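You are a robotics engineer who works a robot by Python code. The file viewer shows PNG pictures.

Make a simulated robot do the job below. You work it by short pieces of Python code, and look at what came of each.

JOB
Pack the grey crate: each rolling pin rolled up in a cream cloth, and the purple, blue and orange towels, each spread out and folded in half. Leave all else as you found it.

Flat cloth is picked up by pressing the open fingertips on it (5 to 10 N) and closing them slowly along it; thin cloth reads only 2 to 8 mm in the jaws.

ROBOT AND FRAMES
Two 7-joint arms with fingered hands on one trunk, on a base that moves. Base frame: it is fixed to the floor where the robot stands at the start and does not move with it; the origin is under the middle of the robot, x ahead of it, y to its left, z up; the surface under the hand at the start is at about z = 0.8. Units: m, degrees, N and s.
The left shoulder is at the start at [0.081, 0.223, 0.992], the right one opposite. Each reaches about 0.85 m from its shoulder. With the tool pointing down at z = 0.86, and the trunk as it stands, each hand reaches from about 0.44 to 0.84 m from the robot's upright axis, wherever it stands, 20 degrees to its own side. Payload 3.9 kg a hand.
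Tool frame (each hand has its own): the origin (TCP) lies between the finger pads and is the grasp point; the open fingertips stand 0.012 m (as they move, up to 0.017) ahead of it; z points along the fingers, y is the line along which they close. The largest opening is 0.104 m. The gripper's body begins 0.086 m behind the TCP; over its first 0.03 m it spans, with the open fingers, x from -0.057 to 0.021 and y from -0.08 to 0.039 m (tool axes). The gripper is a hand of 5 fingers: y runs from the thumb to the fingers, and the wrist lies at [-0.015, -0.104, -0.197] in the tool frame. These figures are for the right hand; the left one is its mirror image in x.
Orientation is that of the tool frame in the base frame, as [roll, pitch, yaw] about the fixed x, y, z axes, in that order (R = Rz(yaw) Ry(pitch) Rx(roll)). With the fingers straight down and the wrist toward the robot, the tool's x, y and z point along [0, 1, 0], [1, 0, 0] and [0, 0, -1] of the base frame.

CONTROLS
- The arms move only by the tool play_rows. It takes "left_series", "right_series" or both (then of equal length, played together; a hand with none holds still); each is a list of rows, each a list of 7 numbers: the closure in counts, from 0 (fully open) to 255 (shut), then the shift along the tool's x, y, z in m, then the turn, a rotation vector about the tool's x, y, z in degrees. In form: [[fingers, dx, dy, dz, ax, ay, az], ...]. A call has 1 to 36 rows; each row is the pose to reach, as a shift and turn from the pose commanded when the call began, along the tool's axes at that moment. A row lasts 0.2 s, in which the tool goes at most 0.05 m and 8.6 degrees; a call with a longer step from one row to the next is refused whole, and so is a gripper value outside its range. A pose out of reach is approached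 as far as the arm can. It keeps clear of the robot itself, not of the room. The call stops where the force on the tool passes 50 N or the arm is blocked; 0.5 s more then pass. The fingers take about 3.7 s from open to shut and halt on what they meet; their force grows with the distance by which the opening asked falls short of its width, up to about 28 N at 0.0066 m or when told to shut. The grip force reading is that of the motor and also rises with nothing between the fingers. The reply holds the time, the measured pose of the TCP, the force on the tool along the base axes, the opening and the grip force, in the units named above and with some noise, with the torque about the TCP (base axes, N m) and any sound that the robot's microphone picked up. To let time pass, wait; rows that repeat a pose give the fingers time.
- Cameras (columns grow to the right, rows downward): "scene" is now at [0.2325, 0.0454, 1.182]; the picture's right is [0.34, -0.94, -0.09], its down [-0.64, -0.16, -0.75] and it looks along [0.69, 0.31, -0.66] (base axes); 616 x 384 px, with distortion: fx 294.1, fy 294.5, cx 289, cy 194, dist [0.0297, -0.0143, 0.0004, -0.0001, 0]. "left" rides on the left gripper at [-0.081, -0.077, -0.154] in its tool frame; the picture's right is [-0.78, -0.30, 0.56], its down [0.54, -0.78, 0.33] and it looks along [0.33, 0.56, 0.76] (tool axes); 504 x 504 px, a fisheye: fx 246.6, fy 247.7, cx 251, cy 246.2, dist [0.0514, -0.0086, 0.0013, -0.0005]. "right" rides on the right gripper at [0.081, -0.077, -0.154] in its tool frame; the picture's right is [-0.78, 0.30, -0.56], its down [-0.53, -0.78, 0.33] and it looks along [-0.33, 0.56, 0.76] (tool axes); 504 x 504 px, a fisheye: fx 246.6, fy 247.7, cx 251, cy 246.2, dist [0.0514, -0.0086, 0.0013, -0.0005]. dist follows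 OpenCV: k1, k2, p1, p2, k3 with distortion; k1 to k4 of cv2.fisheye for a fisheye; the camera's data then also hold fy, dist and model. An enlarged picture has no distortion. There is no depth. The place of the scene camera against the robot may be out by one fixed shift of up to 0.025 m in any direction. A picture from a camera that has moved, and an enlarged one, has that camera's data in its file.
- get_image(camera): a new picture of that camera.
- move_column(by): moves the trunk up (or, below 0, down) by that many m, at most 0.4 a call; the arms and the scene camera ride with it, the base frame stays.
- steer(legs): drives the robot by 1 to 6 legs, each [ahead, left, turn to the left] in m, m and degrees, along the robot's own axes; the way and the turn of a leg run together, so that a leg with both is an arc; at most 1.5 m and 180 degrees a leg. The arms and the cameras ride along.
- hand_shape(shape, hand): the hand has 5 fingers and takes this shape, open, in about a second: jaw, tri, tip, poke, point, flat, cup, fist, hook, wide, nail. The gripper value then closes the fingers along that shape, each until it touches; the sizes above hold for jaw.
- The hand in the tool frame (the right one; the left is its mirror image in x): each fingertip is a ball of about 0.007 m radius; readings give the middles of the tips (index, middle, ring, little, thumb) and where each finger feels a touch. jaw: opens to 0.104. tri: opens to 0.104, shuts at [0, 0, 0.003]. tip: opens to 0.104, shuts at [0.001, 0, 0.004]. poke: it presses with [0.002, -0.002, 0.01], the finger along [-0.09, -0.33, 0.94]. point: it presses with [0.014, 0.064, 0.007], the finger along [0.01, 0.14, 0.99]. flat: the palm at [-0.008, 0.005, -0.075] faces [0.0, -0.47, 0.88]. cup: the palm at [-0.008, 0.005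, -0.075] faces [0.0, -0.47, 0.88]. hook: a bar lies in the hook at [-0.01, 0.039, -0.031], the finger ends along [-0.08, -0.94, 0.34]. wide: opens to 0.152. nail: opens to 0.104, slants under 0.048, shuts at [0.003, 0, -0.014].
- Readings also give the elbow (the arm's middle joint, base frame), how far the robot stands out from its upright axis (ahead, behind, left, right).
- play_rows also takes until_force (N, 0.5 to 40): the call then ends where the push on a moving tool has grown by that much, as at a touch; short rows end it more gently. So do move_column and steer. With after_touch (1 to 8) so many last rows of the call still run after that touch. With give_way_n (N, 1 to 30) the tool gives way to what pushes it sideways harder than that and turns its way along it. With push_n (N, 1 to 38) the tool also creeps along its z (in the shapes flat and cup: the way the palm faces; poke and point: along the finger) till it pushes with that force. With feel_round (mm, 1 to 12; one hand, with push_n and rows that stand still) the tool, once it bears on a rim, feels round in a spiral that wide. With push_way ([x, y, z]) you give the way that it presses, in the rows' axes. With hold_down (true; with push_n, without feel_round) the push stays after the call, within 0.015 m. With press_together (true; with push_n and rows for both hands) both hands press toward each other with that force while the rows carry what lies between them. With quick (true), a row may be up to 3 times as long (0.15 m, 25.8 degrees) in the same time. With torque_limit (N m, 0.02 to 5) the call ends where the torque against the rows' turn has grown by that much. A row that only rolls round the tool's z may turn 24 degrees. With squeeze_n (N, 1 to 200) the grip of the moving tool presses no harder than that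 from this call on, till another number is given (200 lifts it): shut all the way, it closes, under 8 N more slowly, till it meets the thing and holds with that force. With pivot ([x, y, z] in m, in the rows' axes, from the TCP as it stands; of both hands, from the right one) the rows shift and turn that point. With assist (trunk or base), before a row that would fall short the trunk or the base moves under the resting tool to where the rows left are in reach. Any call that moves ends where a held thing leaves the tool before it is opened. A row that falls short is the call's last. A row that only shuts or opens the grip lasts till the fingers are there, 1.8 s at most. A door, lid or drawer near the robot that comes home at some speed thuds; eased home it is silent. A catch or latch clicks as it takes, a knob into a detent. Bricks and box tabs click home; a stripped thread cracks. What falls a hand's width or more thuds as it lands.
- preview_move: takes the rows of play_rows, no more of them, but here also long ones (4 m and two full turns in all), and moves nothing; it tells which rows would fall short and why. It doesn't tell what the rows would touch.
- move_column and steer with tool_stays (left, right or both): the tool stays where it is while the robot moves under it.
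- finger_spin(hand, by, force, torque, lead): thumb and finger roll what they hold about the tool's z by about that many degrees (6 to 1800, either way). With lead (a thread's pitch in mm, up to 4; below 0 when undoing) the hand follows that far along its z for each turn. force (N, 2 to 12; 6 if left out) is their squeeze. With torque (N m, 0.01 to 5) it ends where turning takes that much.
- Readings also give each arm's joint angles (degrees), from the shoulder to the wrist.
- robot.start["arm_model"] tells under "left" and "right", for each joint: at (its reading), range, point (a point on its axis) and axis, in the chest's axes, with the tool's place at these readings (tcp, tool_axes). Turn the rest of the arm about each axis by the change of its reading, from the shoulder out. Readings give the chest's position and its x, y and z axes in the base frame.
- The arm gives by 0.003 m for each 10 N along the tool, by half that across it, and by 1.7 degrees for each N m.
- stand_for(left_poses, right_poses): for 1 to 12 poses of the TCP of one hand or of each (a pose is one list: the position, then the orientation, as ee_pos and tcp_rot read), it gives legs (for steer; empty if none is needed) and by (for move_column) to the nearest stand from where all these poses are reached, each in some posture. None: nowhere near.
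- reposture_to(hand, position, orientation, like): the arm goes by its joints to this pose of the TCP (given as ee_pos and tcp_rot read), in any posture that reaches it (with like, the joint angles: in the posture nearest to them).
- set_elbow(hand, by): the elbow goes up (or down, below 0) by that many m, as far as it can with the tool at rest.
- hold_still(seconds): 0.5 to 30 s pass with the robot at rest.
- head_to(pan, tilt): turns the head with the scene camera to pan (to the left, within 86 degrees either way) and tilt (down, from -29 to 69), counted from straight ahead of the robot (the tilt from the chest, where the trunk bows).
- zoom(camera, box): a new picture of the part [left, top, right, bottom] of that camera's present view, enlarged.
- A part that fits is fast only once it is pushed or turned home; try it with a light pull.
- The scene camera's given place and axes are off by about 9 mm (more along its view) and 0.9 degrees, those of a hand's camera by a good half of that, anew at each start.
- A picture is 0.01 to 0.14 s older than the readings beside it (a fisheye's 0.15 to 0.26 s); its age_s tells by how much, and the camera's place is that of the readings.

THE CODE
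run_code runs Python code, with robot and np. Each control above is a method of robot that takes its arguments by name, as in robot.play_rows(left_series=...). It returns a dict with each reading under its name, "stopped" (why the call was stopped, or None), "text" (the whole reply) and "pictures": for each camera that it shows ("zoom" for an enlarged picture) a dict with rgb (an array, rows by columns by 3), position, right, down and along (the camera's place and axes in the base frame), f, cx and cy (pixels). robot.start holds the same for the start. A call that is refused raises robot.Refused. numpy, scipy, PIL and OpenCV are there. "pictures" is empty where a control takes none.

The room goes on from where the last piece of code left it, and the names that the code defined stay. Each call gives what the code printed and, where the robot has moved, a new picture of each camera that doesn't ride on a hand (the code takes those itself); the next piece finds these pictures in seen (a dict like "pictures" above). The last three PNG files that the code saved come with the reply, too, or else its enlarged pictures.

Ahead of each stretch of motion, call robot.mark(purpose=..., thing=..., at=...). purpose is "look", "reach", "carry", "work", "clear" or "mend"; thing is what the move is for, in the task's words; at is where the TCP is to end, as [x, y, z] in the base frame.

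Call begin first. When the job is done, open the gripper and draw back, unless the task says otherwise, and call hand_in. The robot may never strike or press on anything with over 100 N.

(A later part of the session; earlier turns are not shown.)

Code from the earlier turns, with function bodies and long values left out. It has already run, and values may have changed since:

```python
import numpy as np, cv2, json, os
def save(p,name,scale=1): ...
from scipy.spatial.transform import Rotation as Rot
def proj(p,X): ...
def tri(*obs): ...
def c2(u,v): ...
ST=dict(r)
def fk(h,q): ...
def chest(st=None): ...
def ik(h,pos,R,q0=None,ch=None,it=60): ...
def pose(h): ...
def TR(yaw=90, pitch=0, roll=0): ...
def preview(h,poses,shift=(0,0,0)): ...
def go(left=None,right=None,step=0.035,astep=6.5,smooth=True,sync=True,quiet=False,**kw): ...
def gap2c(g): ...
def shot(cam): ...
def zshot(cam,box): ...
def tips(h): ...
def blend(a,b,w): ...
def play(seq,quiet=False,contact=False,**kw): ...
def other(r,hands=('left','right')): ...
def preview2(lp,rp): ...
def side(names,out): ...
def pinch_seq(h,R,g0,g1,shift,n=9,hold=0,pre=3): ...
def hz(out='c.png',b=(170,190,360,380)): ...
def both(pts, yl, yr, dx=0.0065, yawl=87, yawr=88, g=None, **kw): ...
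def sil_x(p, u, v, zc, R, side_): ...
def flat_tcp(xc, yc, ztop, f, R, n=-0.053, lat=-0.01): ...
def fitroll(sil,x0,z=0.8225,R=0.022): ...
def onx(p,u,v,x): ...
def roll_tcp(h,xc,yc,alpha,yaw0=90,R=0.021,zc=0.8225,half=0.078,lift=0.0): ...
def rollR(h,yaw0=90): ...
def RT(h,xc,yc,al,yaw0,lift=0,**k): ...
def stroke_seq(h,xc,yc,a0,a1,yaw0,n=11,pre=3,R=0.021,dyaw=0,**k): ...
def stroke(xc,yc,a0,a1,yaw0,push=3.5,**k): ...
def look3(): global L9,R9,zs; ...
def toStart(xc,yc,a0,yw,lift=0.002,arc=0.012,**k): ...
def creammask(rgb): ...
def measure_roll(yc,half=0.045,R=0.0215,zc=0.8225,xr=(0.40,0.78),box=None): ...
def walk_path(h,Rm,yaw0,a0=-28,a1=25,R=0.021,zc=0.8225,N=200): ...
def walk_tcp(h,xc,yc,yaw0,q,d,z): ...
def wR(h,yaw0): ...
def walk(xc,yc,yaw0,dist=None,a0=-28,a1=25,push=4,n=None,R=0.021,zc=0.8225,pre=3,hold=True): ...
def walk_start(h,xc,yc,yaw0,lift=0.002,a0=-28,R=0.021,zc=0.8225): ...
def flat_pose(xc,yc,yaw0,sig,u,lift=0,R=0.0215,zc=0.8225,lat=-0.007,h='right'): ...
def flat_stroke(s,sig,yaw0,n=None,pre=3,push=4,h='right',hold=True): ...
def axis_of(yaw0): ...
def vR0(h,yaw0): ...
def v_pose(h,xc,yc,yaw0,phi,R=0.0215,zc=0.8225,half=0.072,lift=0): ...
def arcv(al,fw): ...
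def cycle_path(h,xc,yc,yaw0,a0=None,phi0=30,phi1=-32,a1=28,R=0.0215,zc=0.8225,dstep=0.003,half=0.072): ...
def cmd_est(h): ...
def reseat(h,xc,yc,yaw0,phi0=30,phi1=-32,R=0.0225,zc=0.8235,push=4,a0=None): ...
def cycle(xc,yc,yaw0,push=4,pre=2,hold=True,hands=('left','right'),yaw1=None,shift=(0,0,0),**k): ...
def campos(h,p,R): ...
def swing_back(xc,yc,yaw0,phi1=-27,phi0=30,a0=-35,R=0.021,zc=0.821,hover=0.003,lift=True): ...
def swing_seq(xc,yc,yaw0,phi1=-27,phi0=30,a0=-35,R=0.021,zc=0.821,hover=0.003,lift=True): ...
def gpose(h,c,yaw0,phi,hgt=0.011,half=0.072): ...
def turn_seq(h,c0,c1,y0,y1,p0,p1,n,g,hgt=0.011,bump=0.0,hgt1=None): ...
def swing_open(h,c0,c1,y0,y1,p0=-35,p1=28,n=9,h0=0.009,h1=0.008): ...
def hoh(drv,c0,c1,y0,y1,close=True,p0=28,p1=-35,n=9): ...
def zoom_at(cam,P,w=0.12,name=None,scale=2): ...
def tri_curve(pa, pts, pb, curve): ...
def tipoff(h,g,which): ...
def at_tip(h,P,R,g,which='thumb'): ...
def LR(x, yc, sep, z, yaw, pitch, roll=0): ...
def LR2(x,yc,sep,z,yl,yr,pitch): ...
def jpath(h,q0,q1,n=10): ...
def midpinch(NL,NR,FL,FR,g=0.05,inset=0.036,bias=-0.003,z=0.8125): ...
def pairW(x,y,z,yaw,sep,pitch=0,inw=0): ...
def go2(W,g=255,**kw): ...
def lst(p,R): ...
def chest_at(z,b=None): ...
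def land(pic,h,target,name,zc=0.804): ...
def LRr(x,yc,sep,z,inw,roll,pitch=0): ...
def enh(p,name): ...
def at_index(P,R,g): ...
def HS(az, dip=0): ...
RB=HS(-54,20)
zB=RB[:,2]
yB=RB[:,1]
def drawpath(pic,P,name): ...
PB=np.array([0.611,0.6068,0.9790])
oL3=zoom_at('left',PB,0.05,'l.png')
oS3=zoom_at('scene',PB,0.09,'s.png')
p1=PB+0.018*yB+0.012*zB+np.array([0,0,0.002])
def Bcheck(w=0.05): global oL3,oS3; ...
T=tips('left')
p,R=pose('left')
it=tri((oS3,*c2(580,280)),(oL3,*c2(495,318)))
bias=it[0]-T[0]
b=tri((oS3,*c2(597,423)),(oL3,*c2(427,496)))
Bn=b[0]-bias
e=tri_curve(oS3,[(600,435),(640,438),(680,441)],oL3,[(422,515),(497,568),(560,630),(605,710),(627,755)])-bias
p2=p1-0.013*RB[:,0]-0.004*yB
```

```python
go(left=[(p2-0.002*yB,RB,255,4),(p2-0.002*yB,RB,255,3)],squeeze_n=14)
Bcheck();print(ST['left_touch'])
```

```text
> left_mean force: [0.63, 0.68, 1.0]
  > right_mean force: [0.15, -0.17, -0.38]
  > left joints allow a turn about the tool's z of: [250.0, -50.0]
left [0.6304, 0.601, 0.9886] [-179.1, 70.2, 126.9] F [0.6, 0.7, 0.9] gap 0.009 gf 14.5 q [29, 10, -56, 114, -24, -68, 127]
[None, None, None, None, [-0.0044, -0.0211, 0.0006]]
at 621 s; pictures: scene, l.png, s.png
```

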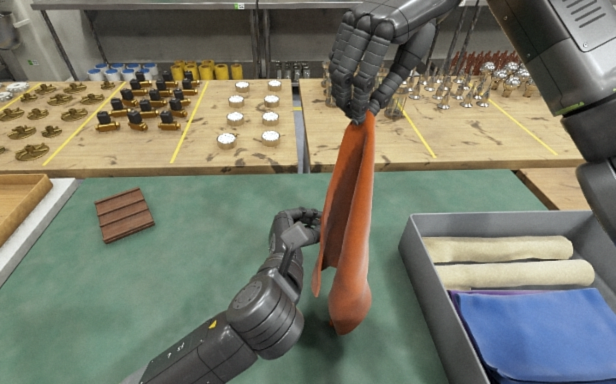

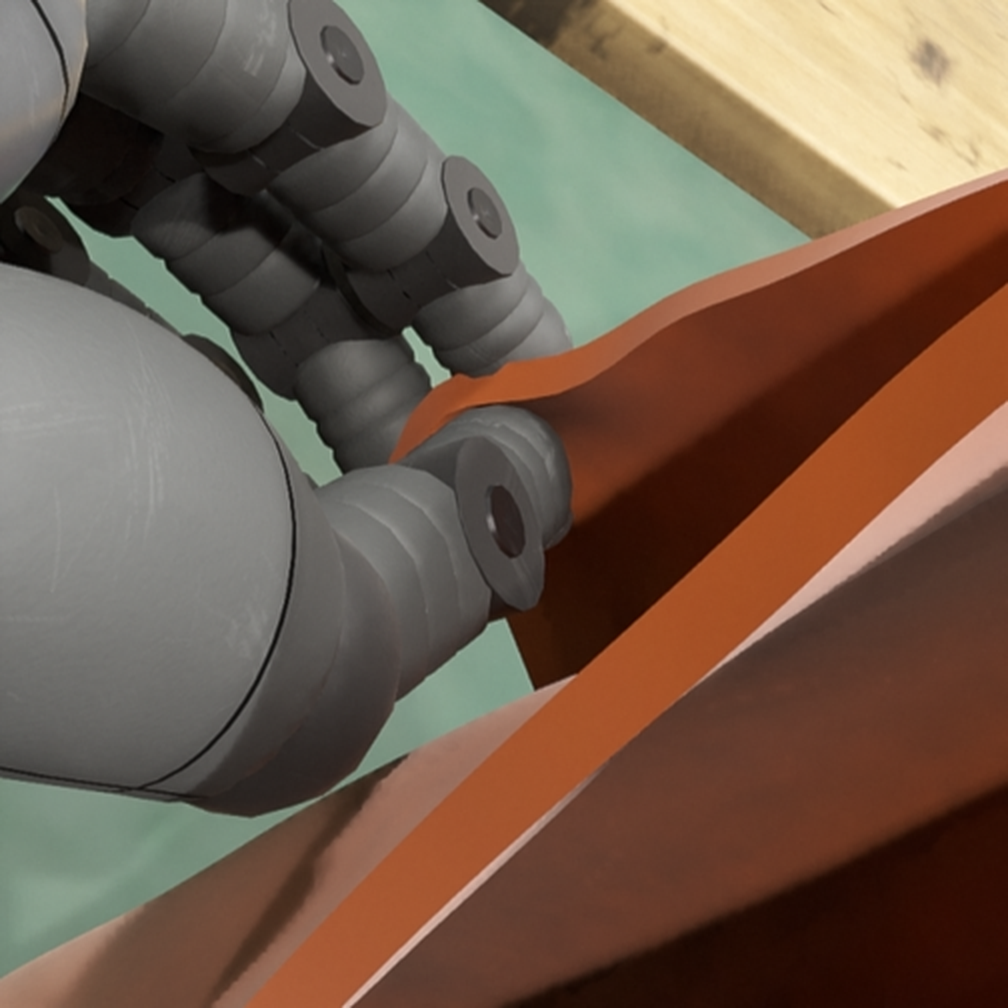

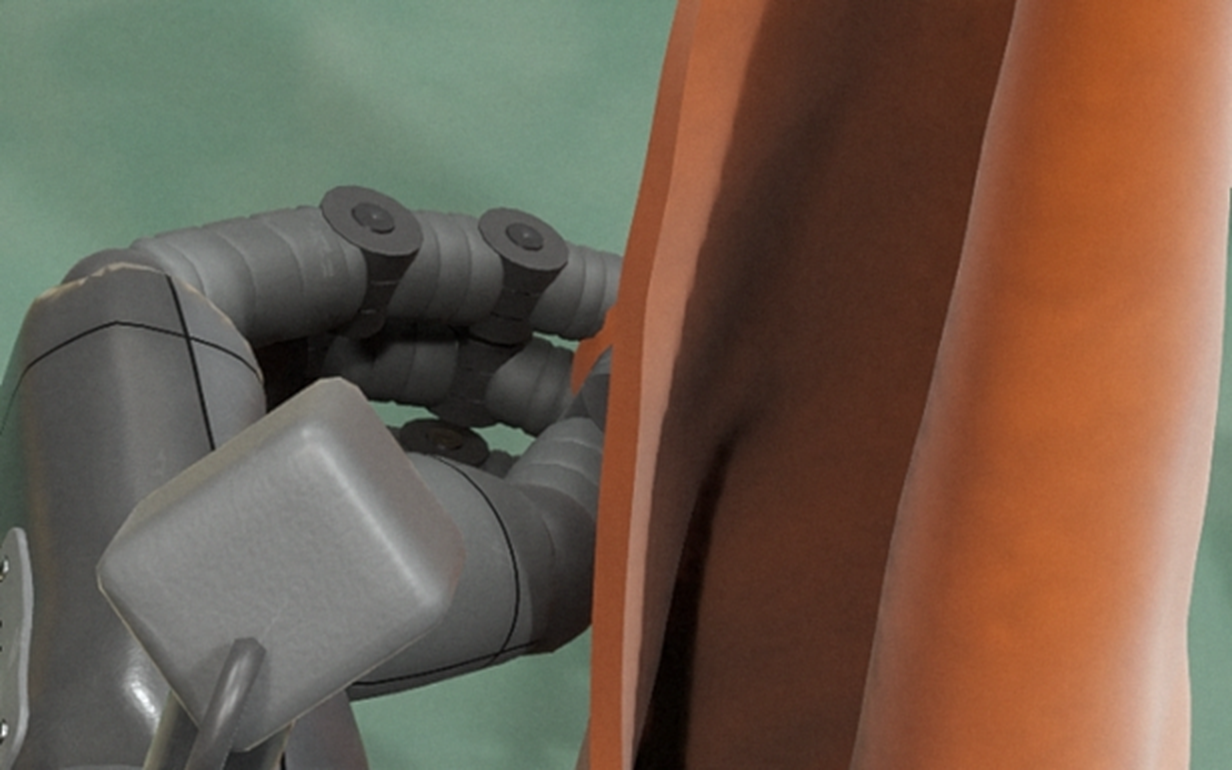

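```python
pr,Rr=pose('right')
aR=zoom_at('right',pr+np.array([0,0,-0.03]),0.08,'r.png');aS=zoom_at('scene',pr+np.array([0,0,-0.035]),0.09,'s.png')
aL=shot('left');save(aL,'l.png',2)
print(aR['position'],tips('right'));print(robot.start['arm_model']['right'])
```

```text
[0.57734345 0.43392263 1.34859253] [[0.5674 0.5855 1.2268]
 [0.5825 0.5907 1.227 ]
 [0.599  0.5956 1.2293]
 [0.613  0.603  1.2417]
 [0.5782 0.5739 1.2242]]
{'at': [128.46, 22.75, -79.1, 104.09, -100.28, 98.36, -100.52], 'range': [[-66.0, 170.0], [-23.0, 147.0], [-147.0, 147.0], [2.0, 144.0], [-164.0, 164.0], [-115.0, 115.0], [-172.0, 172.0]], 'point': [[0.0385, -0.1553, 0.0001], [0.0385, -0.2248, 0.0], [0.1094, -0.2628, 0.0564], [0.2784, -0.3336, 0.1957], [0.2931, -0.2426, 0.2315], [0.2926, -0.0427, 0.2797], [0.3357, -0.0426, 0.2455]], 'axis': [[0.0004, -1.0, -0.0017], [0.6232, 0.0016, -0.7821], [0.7214, -0.3874, 0.574], [-0.669, -0.1758, 0.7221], [-0.0022, 0.9721, 0.2347], [-0.6119, 0.1843, -0.7692], [0.7828, 0.0024, -0.6222]], 'slides': [False, False, False, False, False, False, False], 'tcp': [0.4432, -0.0271, 0.115], 'tool_axes': [[-0.0007, 1.0, 0.0029], [0.9681, 0.0, 0.2507], [0.2507, 0.003, -0.968]]}
at 622 s; pictures: r.png, s.png, l.png
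```

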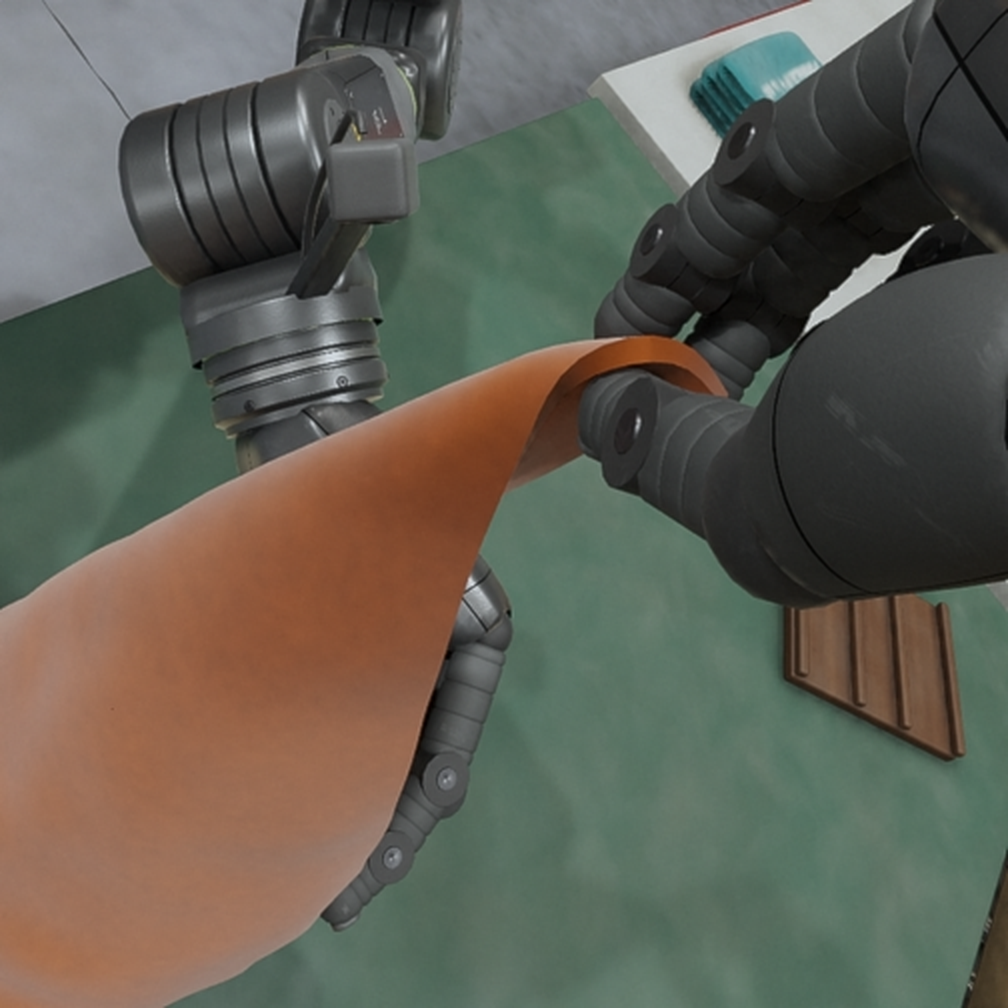

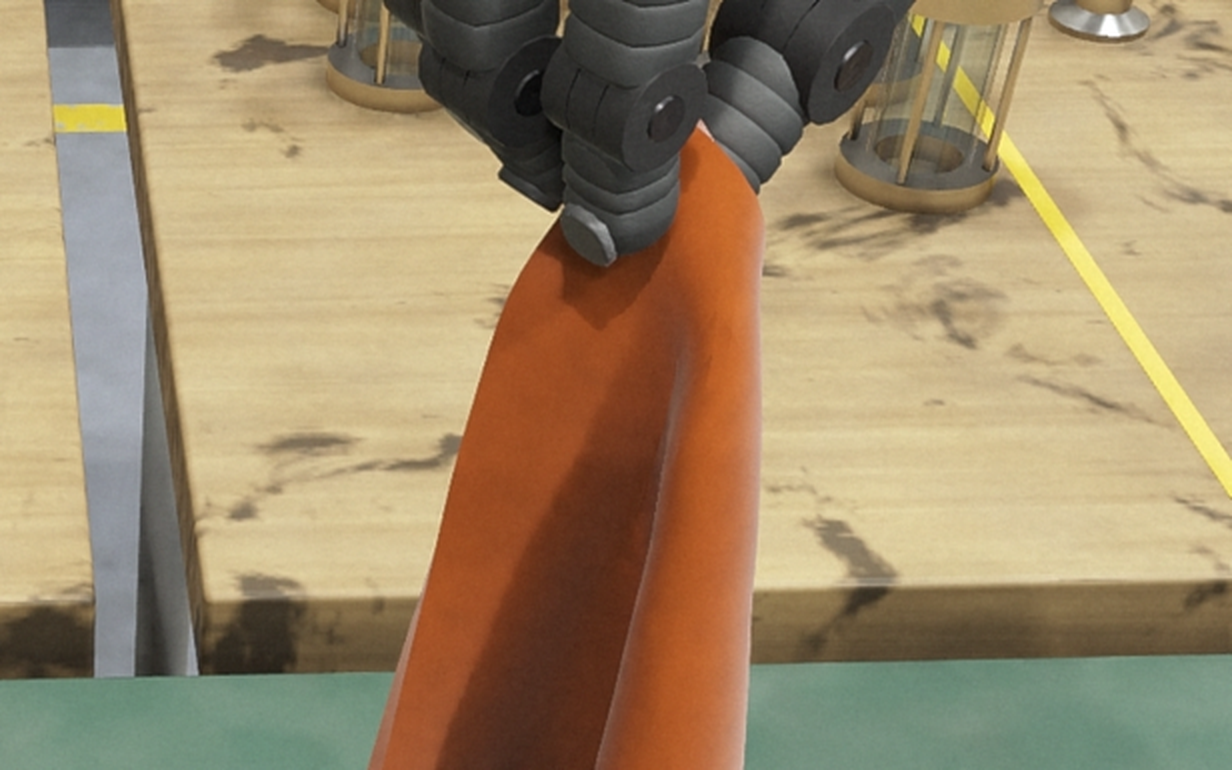

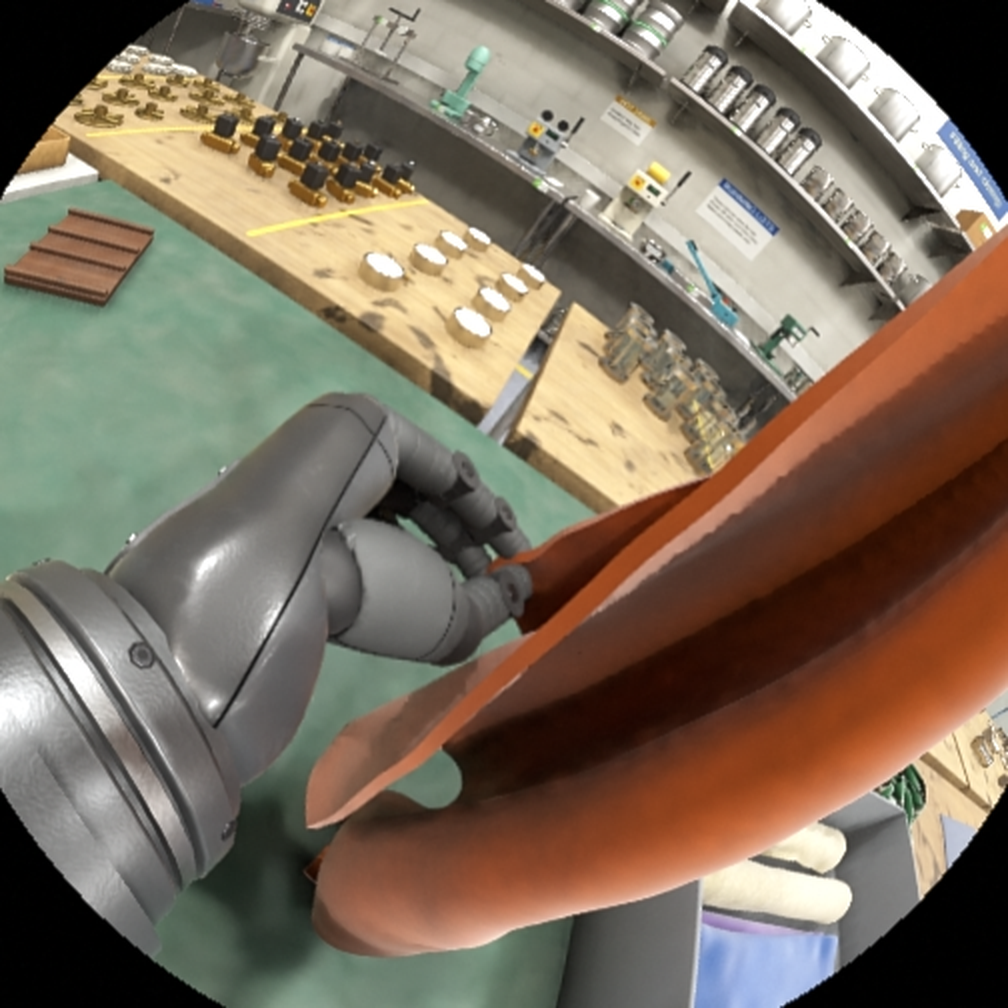

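```python
print(chest())
qr=np.array(ST['right_joint angles']);print(qr,ST['right_elbow'])
for P in ([0.577,0.58,1.228],[0.55,0.60,1.19],[0.50,0.62,1.17],[0.60,0.62,1.10],[0.70,0.62,0.95],[0.78,0.62,0.84]):
    print(P)
    for pit in(-35,-55):
        q=qr.copy();out=[]
        for yaw,pt in [(212,18),(230,0),(250,-20),(280,pit),(310,pit),(330,pit),(350,pit),(370,pit),(390,pit)]:
            q,e,el=ik('right',P,TR(yaw,pt),q,it=80)
            if yaw>=330: out.append((yaw,round(e,3),q.round().astype(int).tolist()))
        print('  ',pit,out)
```

```text
(array([0.1196, 0.6806, 1.1957]), array([[ 9.996e-01,  6.000e-03,  2.680e-02],
       [-6.000e-03,  1.000e+00, -9.000e-04],
       [-2.680e-02,  8.000e-04,  9.996e-01]]))
[  91.    24.9  -47.9   65.9  129.6 -109.4  -57.1] [0.459, 0.332, 1.206]
[0.577, 0.58, 1.228]
   -35 [(330, 0.02, [117, 28, -79, 88, 114, -113, -170]), (350, 0.132, [111, 27, -70, 86, 109, -113, -170]), (370, 0.25, [107, 27, -65, 83, 106, -113, -170]), (390, 0.373, [104, 25, -61, 78, 105, -113, -170])]
   -55 [(330, 0.004, [108, 40, -67, 102, 108, -101, -170]), (350, 0.111, [92, 32, -45, 96, 102, -113, -170]), (370, 0.237, [91, 29, -43, 86, 105, -113, -170]), (390, 0.375, [91, 24, -42, 71, 108, -113, -170])]
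[0.55, 0.6, 1.19]
   -35 [(330, 0.0, [117, 29, -83, 98, 116, -107, -167]), (350, 0.083, [106, 28, -68, 97, 108, -113, -170]), (370, 0.199, [102, 27, -63, 94, 105, -113, -170]), (390, 0.32, [99, 26, -60, 90, 104, -113, -170])]
   -55 [(330, 0.0, [106, 41, -70, 112, 107, -95, -164]), (350, 0.073, [86, 32, -44, 106, 100, -113, -170]), (370, 0.197, [84, 29, -41, 98, 103, -113, -170]), (390, 0.327, [84, 24, -40, 86, 106, -113, -170])]
[0.5, 0.62, 1.17]
   -35 [(330, 0.0, [116, 29, -82, 109, 118, -104, -156]), (350, 0.019, [105, 27, -69, 108, 112, -113, -170]), (370, 0.134, [99, 26, -61, 106, 108, -113, -170]), (390, 0.254, [95, 24, -56, 102, 106, -113, -170])]
   -55 [(330, 0.0, [107, 41, -71, 122, 108, -91, -154]), (350, 0.026, [89, 36, -51, 117, 106, -106, -170]), (370, 0.138, [79, 28, -39, 110, 104, -113, -170]), (390, 0.263, [78, 23, -37, 100, 107, -113, -170])]
[0.6, 0.62, 1.1]
   -35 [(330, 0.003, [106, 25, -87, 94, 105, -100, -170]), (350, 0.109, [96, 25, -74, 93, 95, -110, -170]), (370, 0.224, [95, 26, -72, 93, 94, -111, -170]), (390, 0.34, [95, 28, -72, 93, 93, -111, -170])]
   -55 [(330, 0.0, [98, 38, -79, 108, 96, -85, -169]), (350, 0.123, [84, 35, -61, 102, 94, -98, -170]), (370, 0.246, [79, 31, -53, 96, 93, -107, -170]), (390, 0.365, [78, 28, -49, 89, 94, -113, -170])]
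[0.7, 0.62, 0.95]
   -35 [(330, 0.089, [91, 18, -93, 71, 90, -89, -170]), (350, 0.199, [91, 19, -94, 72, 90, -88, -170]), (370, 0.31, [92, 21, -95, 72, 90, -87, -170]), (390, 0.421, [92, 23, -95, 73, 90, -86, -170])]
   -55 [(330, 0.08, [88, 31, -92, 86, 88, -68, -170]), (350, 0.224, [81, 31, -82, 80, 90, -76, -170]), (370, 0.356, [77, 29, -74, 74, 90, -85, -170]), (390, 0.479, [77, 26, -71, 67, 91, -93, -170])]
[0.78, 0.62, 0.84]
   -35 [(330, 0.21, [80, 0, -95, 30, 87, -79, -170]), (350, 0.308, [81, 4, -97, 34, 88, -78, -170]), (370, 0.409, [81, 6, -98, 38, 89, -77, -170]), (390, 0.512, [81, 9, -99, 41, 89, -76, -170])]
   -55 [(330, 0.187, [76, 17, -91, 54, 89, -60, -170]), (350, 0.333, [73, 16, -82, 47, 89, -68, -170]), (370, 0.467, [72, 14, -77, 39, 90, -76, -170]), (390, 0.594, [74, 10, -76, 31, 90, -84, -170])]
at 622 s; pictures: none, as the robot has not moved
```

```python
from scipy.interpolate import PchipInterpolator
cp,cR=chest()
def FKb(h,q):
    x,Rx,pts,axs=fk(h,q);return cp+cR@x,cR@Rx,cp+pts@cR.T,axs@cR.T
pr,Rr=pose('right');pl,Rl=pose('left')
print(FKb('right',qr)[0]-pr)
prF=np.array([0.53,0.585,1.175]);RrF=TR(95,0,25)
qF,e,el=ik('right',prF,RrF,[110,25,-70,100,-100,98,-100]);print(qF.round(),e,el)
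def armsolve(q,P,qref):
    q=q.copy()
    for k in range(40):
        x,Rx,pts,axs=FKb('right',q)
        J=np.cross(axs[:4],x-pts[:4]).T;Ji=J.T@np.linalg.inv(J@J.T+1e-6*np.eye(3))
        dq=Ji@(P-x)+(np.eye(4)-Ji@J)@np.radians(qref[:4]-q[:4])*(0.3 if k<32 else 0)
        q[:4]+=np.degrees(dq)
    return q
def plan(K,N=48):
    s=np.linspace(0,1,N+1);W=PchipInterpolator(np.linspace(0,1,len(K)),np.array(K,float))(s);out=[];q=qr.copy()
    for si,w in zip(s,W):
        P=pr+(prF-pr)*si;q[4:]=w;qref=qr+(qF-qr)*si
        q=armsolve(q,P,qref);x,Rx,pts,axs=FKb('right',q);out.append((P,Rx,q.copy(),pts[3],pts[5]))
    return out
K=[qr[4:],(100,-70,-100),(30,-35,-110),(-50,-12,-95),(-95,18,-90),qF[4:]]
PL=plan(K)
for P,Rx,q,el,wr in PL[::4]: print(q.round().astype(int),'z',Rx[:,2].round(2),'y',Rx[:,1].round(2),'el',el.round(2),'wr',wr.round(2))
print([round(np.degrees(Rot.from_matrix(a[1].T@b[1]).magnitude()),1) for a,b in zip(PL[:-1],PL[1:])])
```

```text
[-0.00134529 -0.00150306  0.00052909]
[107.  54. -74. 127. -95.  74. -99.] 2.060209515225606e-16 [0.35567427 0.20161562 1.25469092]
[  91   25  -48   65  130 -109  -57] z [-0.17  0.26 -0.95] y [-0.5   0.81  0.32] el [0.46 0.33 1.2 ] wr [0.68 0.45 1.38]
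[ 91  38 -50  92 121 -92 -80] z [ 0.4   0.36 -0.84] y [-0.7   0.72 -0.03] el [0.42 0.27 1.21] wr [0.58 0.44 1.4 ]
[ 92  49 -53 115 107 -76 -96] z [ 0.78  0.39 -0.49] y [-0.61  0.62 -0.49] el [0.38 0.22 1.21] wr [0.48 0.45 1.38]
[  90   58  -58  132   87  -61 -104] z [ 0.9   0.42 -0.1 ] y [-0.34  0.55 -0.76] el [0.34 0.18 1.2 ] wr [0.42 0.45 1.32]
[  85   66  -67  143   56  -45 -109] z [0.83 0.49 0.27] y [ 0.02  0.46 -0.89] el [0.31 0.16 1.18] wr [0.39 0.45 1.26]
[  79   70  -75  145   24  -33 -110] z [0.65 0.58 0.49] y [ 0.33  0.37 -0.87] el [0.28 0.15 1.17] wr [0.39 0.44 1.2 ]
[  76   72  -82  142  -12  -23 -103] z [0.42 0.69 0.59] y [ 0.6   0.28 -0.75] el [0.27 0.15 1.16] wr [0.4  0.43 1.16]
[ 77  73 -86 136 -45 -14 -96] z [0.17 0.84 0.52] y [ 0.81  0.18 -0.56] el [0.27 0.15 1.17] wr [0.42 0.41 1.14]
[ 81  75 -86 132 -70  -3 -93] z [-0.    0.97  0.25] y [ 0.95  0.08 -0.31] el [0.26 0.14 1.18] wr [0.44 0.39 1.16]
[ 87  75 -84 131 -91   9 -90] z [-0.05  0.99 -0.11] y [ 1.    0.04 -0.05] el [0.26 0.14 1.19] wr [0.45 0.38 1.2 ]
[ 94  74 -82 132 -95  25 -90] z [-0.03  0.93 -0.36] y [ 1.    0.03 -0.  ] el [0.27 0.15 1.2 ] wr [0.44 0.39 1.24]
[101  67 -78 131 -95  47 -93] z [-0.03  0.76 -0.65] y [1.   0.05 0.01] el [0.3  0.16 1.22] wr [0.44 0.42 1.29]
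[107  54 -74 127 -95  74 -99] z [-0.04  0.42 -0.91] y [ 1.    0.09 -0.  ] el [0.36 0.2  1.25] wr [0.43 0.48 1.35]
[np.float64(9.5), np.float64(9.7), np.float64(9.9), np.float64(9.9), np.float64(9.7), np.float64(9.4), np.float64(8.9), np.float64(8.2), np.float64(7.4), np.float64(6.6), np.float64(6.9), np.float64(7.2), np.float64(7.2), np.float64(7.1), np.float64(6.8), np.float64(6.5), np.float64(6.2), np.float64(5.9), np.float64(5.6), np.float64(5.3), np.float64(5.3), np.float64(5.4), np.float64(5.5), np.float64(5.6), np.float64(5.8), np.float64(6.0), np.float64(6.1), np.float64(6.2), np.float64(6.2), np.float64(6.6), np.float64(7.0), np.float64(7.1), np.float64(7.0), np.float64(6.8), np.float64(6.2), np.float64(5.6), np.float64(4.7), np.float64(3.9), np.float64(3.3), np.float64(3.7), np.float64(4.2), np.float64(4.6), np.float64(5.0), np.float64(5.4), np.float64(5.7), np.float64(6.1), np.float64(6.3), np.float64(6.5)]
at 622 s; pictures: none, as the robot has not moved
```

```python
prF=np.array([0.60,0.585,1.175]);RrF=TR(95,0,30)
qF,e,el=ik('right',prF,RrF,[100,35,-70,100,-100,80,-100]);print(qF.round(),e,el)
def plan(K,Pk,N=60,Q=None):
    s=np.linspace(0,1,N+1);W=PchipInterpolator(np.linspace(0,1,len(K)),np.array(K,float))(s);PP=PchipInterpolator(np.linspace(0,1,len(Pk)),np.array(Pk,float))(s);out=[];q=qr.copy()
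    for si,w,P in zip(s,W,PP):
        q[4:]=w;qref=qr+(qF-qr)*si
        q=armsolve(q,P,qref);x,Rx,pts,axs=FKb('right',q);out.append((P,Rx,q.copy(),pts[3],pts[5]))
    return out
K=[qr[4:],(110,-85,-120),(70,-45,-160),(-20,-14,-140),(-90,10,-100),qF[4:]]
PL=plan(K,[pr,(0.62,0.585,1.215),(0.65,0.59,1.19),(0.64,0.59,1.178),prF])
for P,Rx,q,el,wr in PL[::4]: print(q.round().astype(int),'z',Rx[:,2].round(2),'y',Rx[:,1].round(2),'el',el.round(2),'wr',wr.round(2))
d=[np.degrees(Rot.from_matrix(a[1].T@b[1]).magnitude()) for a,b in zip(PL[:-1],PL[1:])];print(sum(d),max(d))
print(preview('right',[(P,Rx) for P,Rx,*_ in PL[2::2]]))
```

```text
[ 101.   51.  -74.  114.  -95.   67. -108.] 1.4717228961928135e-16 [0.37234118 0.2118865  1.23724304]
[  91   25  -48   65  130 -109  -57] z [-0.17  0.26 -0.95] y [-0.5   0.81  0.32] el [0.46 0.33 1.2 ] wr [0.68 0.45 1.38]
[  92   30  -49   76  125 -103  -81] z [ 0.2   0.37 -0.91] y [-0.73  0.67  0.11] el [0.45 0.3  1.21] wr [0.64 0.45 1.4 ]
[  92   36  -51   88  118  -95 -102] z [ 0.51  0.45 -0.73] y [-0.81  0.53 -0.24] el [0.43 0.27 1.21] wr [0.59 0.45 1.4 ]
[  92   42  -54  100  110  -85 -120] z [ 0.7   0.53 -0.49] y [-0.71  0.4  -0.58] el [0.41 0.25 1.21] wr [0.55 0.45 1.39]
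[  90   49  -58  111  100  -73 -138] z [ 0.76  0.62 -0.21] y [-0.45  0.26 -0.86] el [0.38 0.22 1.2 ] wr [0.51 0.45 1.35]
[  87   55  -63  119   87  -58 -153] z [0.71 0.71 0.03] y [-0.09  0.14 -0.99] el [0.36 0.2  1.19] wr [0.49 0.44 1.31]
[  84   58  -68  123   70  -45 -160] z [0.63 0.75 0.2 ] y [ 0.22  0.08 -0.97] el [0.34 0.19 1.18] wr [0.48 0.44 1.26]
[  81   60  -74  126   44  -34 -157] z [0.54 0.78 0.33] y [ 0.5   0.02 -0.86] el [0.34 0.18 1.16] wr [0.48 0.44 1.21]
[  77   60  -79  124   11  -23 -149] z [0.38 0.84 0.39] y [ 0.77 -0.05 -0.64] el [0.33 0.18 1.15] wr [0.49 0.44 1.17]
[  77   61  -82  119  -20  -14 -140] z [0.21 0.93 0.32] y [ 0.93 -0.08 -0.36] el [0.33 0.18 1.15] wr [0.51 0.42 1.15]
[  79   62  -83  115  -49   -6 -126] z [0.09 0.98 0.17] y [ 0.99 -0.06 -0.15] el [0.32 0.18 1.16] wr [0.52 0.41 1.15]
[  82   62  -83  114  -76    1 -108] z [ 0.03  1.   -0.  ] y [ 1.   -0.03 -0.01] el [0.32 0.17 1.17] wr [0.53 0.4  1.17]
[  85   63  -83  114  -90   10 -100] z [ 0.02  0.98 -0.18] y [ 1.   -0.02  0.04] el [0.32 0.17 1.18] wr [0.53 0.39 1.19]
[  90   62  -81  116  -93   24 -100] z [ 0.01  0.92 -0.39] y [1.   0.01 0.04] el [0.32 0.17 1.19] wr [0.52 0.4  1.23]
[  96   59  -78  116  -95   44 -102] z [-0.01  0.77 -0.64] y [1.   0.03 0.03] el [0.34 0.18 1.21] wr [0.51 0.42 1.29]
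[ 101   51  -74  114  -95   67 -108] z [-0.04  0.5  -0.87] y [ 1.    0.09 -0.  ] el [0.37 0.21 1.24] wr [0.51 0.46 1.34]
303.91417061545684 7.243449899519555
every row is in reach
right fingertips at the last pose, as now bent (base frame): [[0.61, 0.594, 1.174], [0.609, 0.58, 1.167], [0.606, 0.563, 1.161], [0.611, 0.544, 1.164], [0.595, 0.589, 1.175]]
at 622 s; pictures: scene
```

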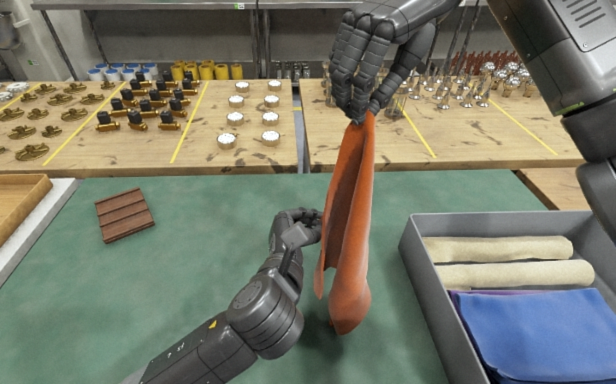

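```python
from scipy.spatial.transform import Slerp
cum=np.concatenate([[0],np.cumsum(d)]);cum/=cum[-1];NR_=44
u=np.linspace(0,1,NR_+1)
Rs=Slerp(cum,Rot.from_matrix([x[1] for x in PL]))(u).as_matrix();Ps=np.stack([np.interp(u,cum,[x[0][i] for x in PL]) for i in range(3)],1)
d0=pl-pr;L0=np.linalg.norm(d0);d0/=L0;d1=np.array([0,1.,0]);om=np.arccos(d0@d1)
RlF=TR(85,0,-8)
w=PchipInterpolator([0,0.15,0.5,0.85,1],[0,0.12,0.58,0.96,1])(u)
Ls=PchipInterpolator([0,0.12,0.3,0.75,1],[L0,0.232,0.222,0.228,0.245])(u)
Pl=[Ps[i]+Ls[i]*(np.sin((1-w[i])*om)*d0+np.sin(w[i]*om)*d1)/np.sin(om) for i in range(len(u))]
Rls=[blend(Rl,RlF,x) for x in w]
SR=[(Ps[i],Rs[i],255) for i in range(1,len(u))];SL=[(Pl[i],Rls[i],255) for i in range(1,len(u))]
for i in range(3,44,4): print(i,SL[i][0].round(3),SL[i][1][:,2].round(2),SR[i][0].round(3),SR[i][1][:,2].round(2), 'cams',np.linalg.norm(SL[i][0]+SL[i][1]@[-0.081,-0.077,-0.154]-SR[i][0]-SR[i][1]@[0.081,-0.077,-0.154]).round(3),'Lcam-Rtcp',np.linalg.norm(SL[i][0]+SL[i][1]@[-0.081,-0.077,-0.154]-SR[i][0]).round(3))
t=preview2([x[:2] for x in SL[1::2]],[x[:2] for x in SR[1::2]]);print(t)
if t.count('every row is in reach')>=1 and 'short' not in t:
    robot.mark(purpose='work',thing='orange towel: spread it between the hands',at=[float(v) for v in prF])
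    play({'left':SL[:22],'right':SR[:22]})
    save(shot('left'),'l.png',2);save(shot('right'),'r.png',2);save(shot('scene'),'s.png',2)
```

```text
3 [0.639 0.625 1.001] [ 0.51 -0.76 -0.4 ] [0.59  0.58  1.226] [ 0.19  0.37 -0.91] cams 0.319 Lcam-Rtcp 0.149
7 [0.648 0.653 1.012] [ 0.46 -0.74 -0.48] [0.601 0.582 1.222] [ 0.49  0.45 -0.75] cams 0.319 Lcam-Rtcp 0.15
11 [0.655 0.688 1.027] [ 0.39 -0.71 -0.59] [0.612 0.584 1.218] [ 0.69  0.53 -0.49] cams 0.328 Lcam-Rtcp 0.158
15 [0.66  0.725 1.045] [ 0.31 -0.65 -0.69] [0.623 0.585 1.214] [ 0.76  0.62 -0.2 ] cams 0.342 Lcam-Rtcp 0.173
19 [0.666 0.757 1.065] [ 0.23 -0.57 -0.79] [0.635 0.587 1.206] [0.69 0.72 0.07] cams 0.353 Lcam-Rtcp 0.189
23 [0.673 0.782 1.083] [ 0.16 -0.49 -0.86] [0.648 0.59  1.194] [0.57 0.77 0.29] cams 0.358 Lcam-Rtcp 0.204
27 [0.667 0.801 1.11 ] [ 0.1  -0.38 -0.92] [0.65  0.59  1.188] [0.37 0.84 0.39] cams 0.361 Lcam-Rtcp 0.221
31 [0.657 0.813 1.139] [ 0.04 -0.28 -0.96] [0.647 0.59  1.182] [0.15 0.95 0.26] cams 0.359 Lcam-Rtcp 0.237
35 [0.643 0.82  1.159] [ 0.01 -0.2  -0.98] [0.639 0.59  1.178] [ 0.03  1.   -0.09] cams 0.334 Lcam-Rtcp 0.249
39 [0.62  0.825 1.169] [-0.01 -0.16 -0.99] [0.619 0.588 1.176] [ 0.    0.84 -0.54] cams 0.275 Lcam-Rtcp 0.258
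43 [0.6   0.83  1.175] [-0.01 -0.14 -0.99] [0.6   0.585 1.175] [-0.04  0.5  -0.87] cams 0.207 Lcam-Rtcp 0.266
every row is in reach
left fingertips at the last pose, as now bent (base frame): [[0.61, 0.823, 1.172], [0.608, 0.84, 1.17], [0.607, 0.857, 1.171], [0.61, 0.873, 1.181], [0.597, 0.83, 1.174]]
right fingertips at the last pose, as now bent (base frame): [[0.61, 0.592, 1.174], [0.608, 0.577, 1.167], [0.606, 0.561, 1.161], [0.61, 0.542, 1.164], [0.594, 0.587, 1.174]]
  > left joints allow a turn about the tool's z of: [220.0, -110.0]
  > right joints allow a turn about the tool's z of: [270.0, -140.0]
left [0.6699, 0.7717, 1.0739] [173.1, 33.7, 98.1] F [0.7, -0.2, 0.4] gap 0.0031 gf 14.1 q [60, 38, -46, 116, 43, -78, 80]
right [0.6414, 0.5879, 1.2004] [-79.0, -5.4, -41.5] F [1.6, 0.8, 1.4] gap 0.0036 gf 13.7 q [61, 47, -37, 124, 68, -64, -168]
at 628 s; pictures: scene, l.png, r.png, s.png
```

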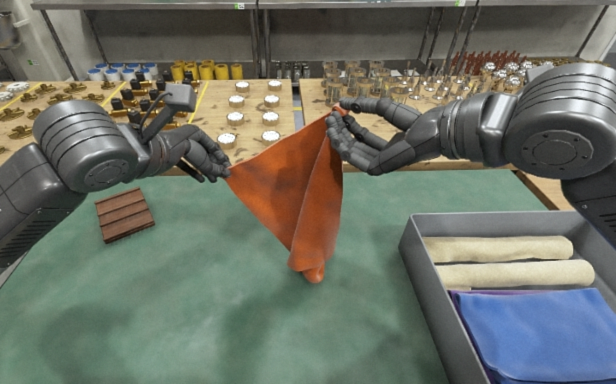

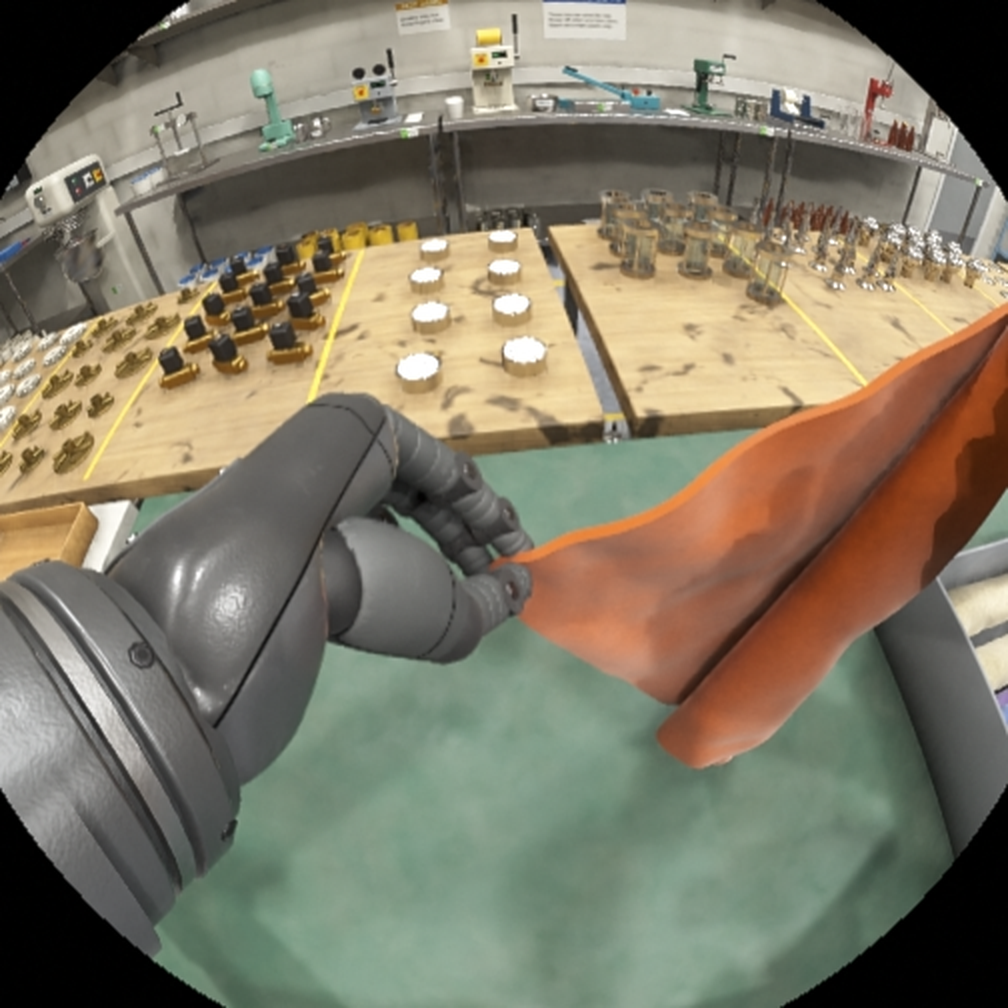

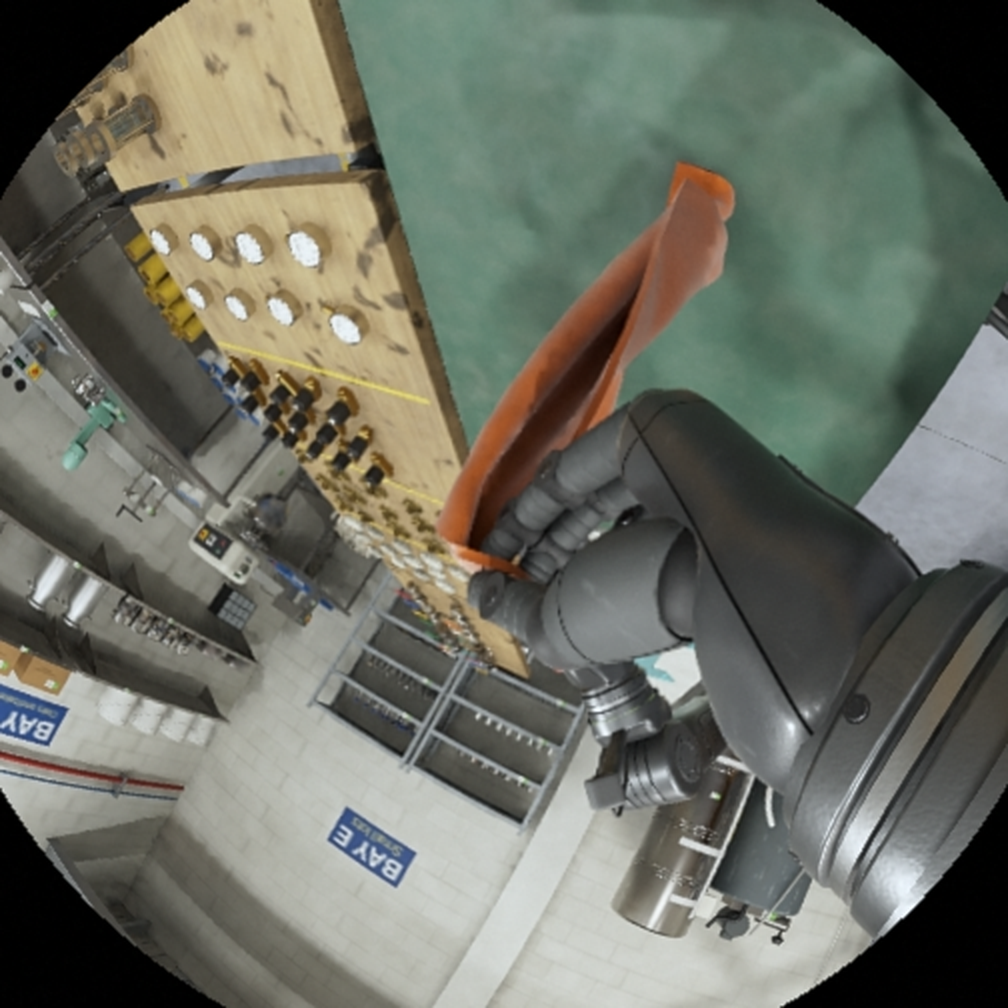

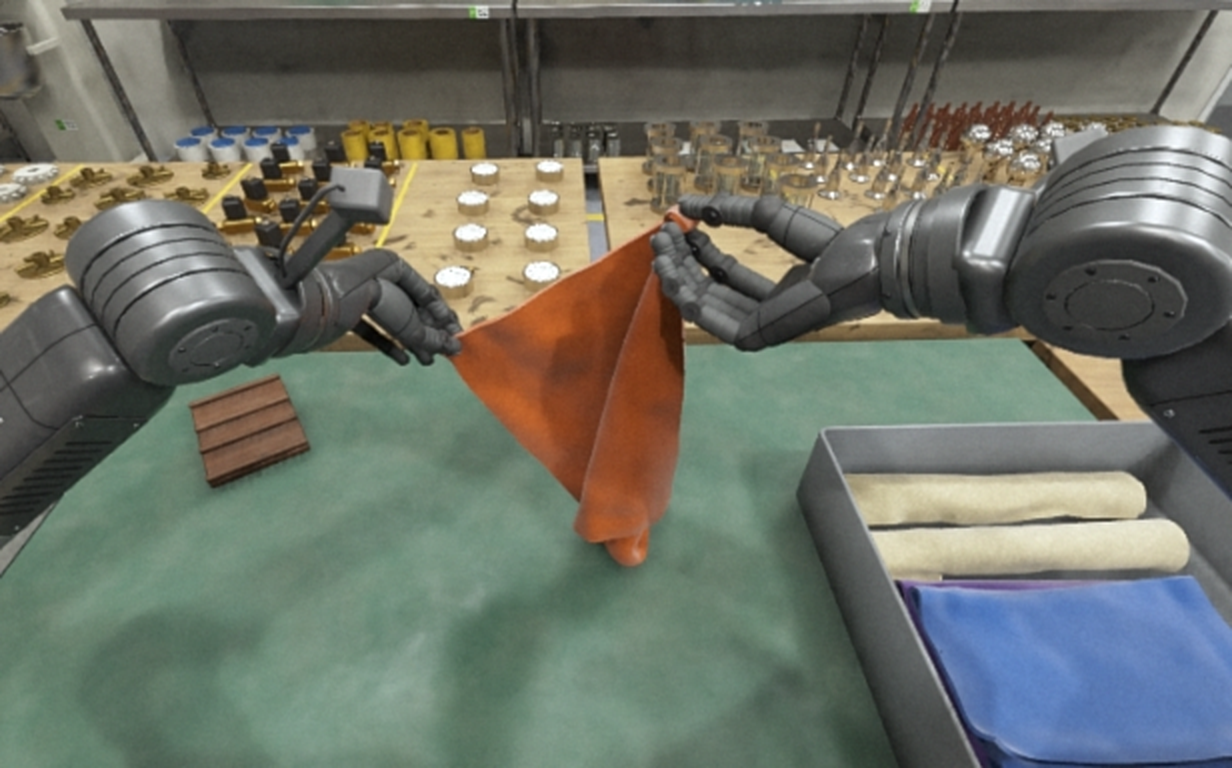

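```python
up=np.array([0,0,0.015])
SL2=[(p+up*min(1,(i+1)/8),R,g) for i,(p,R,g) in enumerate(SL[22:])];SR2=[(p+up*min(1,(i+1)/8),R,g) for i,(p,R,g) in enumerate(SR[22:])]
t=preview2([x[:2] for x in SL2],[x[:2] for x in SR2]);print(t)
if 'every row is in reach' in t:
    play({'left':SL2,'right':SR2})
    save(shot('left'),'l.png',2);save(shot('right'),'r.png',2);save(shot('scene'),'s.png',2)
```

```text
every row is in reach
left fingertips at the last pose, as now bent (base frame): [[0.609, 0.821, 1.187], [0.608, 0.839, 1.185], [0.606, 0.856, 1.186], [0.609, 0.872, 1.196], [0.597, 0.828, 1.189]]
right fingertips at the last pose, as now bent (base frame): [[0.609, 0.592, 1.189], [0.607, 0.578, 1.182], [0.606, 0.561, 1.176], [0.61, 0.543, 1.179], [0.594, 0.589, 1.19]]
  > left joints allow a turn about the tool's z of: [150.0, -140.0]
  > right joints allow a turn about the tool's z of: [330.0, -30.0]
left [0.5991, 0.8296, 1.1895] [-180.0, 8.0, 84.9] F [0.6, 0.2, 0.0] gap 0.0031 gf 14.2 q [92, 43, -53, 112, 74, -100, 59]
right [0.6002, 0.5851, 1.1904] [-179.8, -29.9, 95.0] F [0.4, -0.1, 0.1] gap 0.0025 gf 13.9 q [155, 38, -142, 112, -57, 28, -123]
at 637 s; pictures: scene, l.png, r.png, s.png
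```

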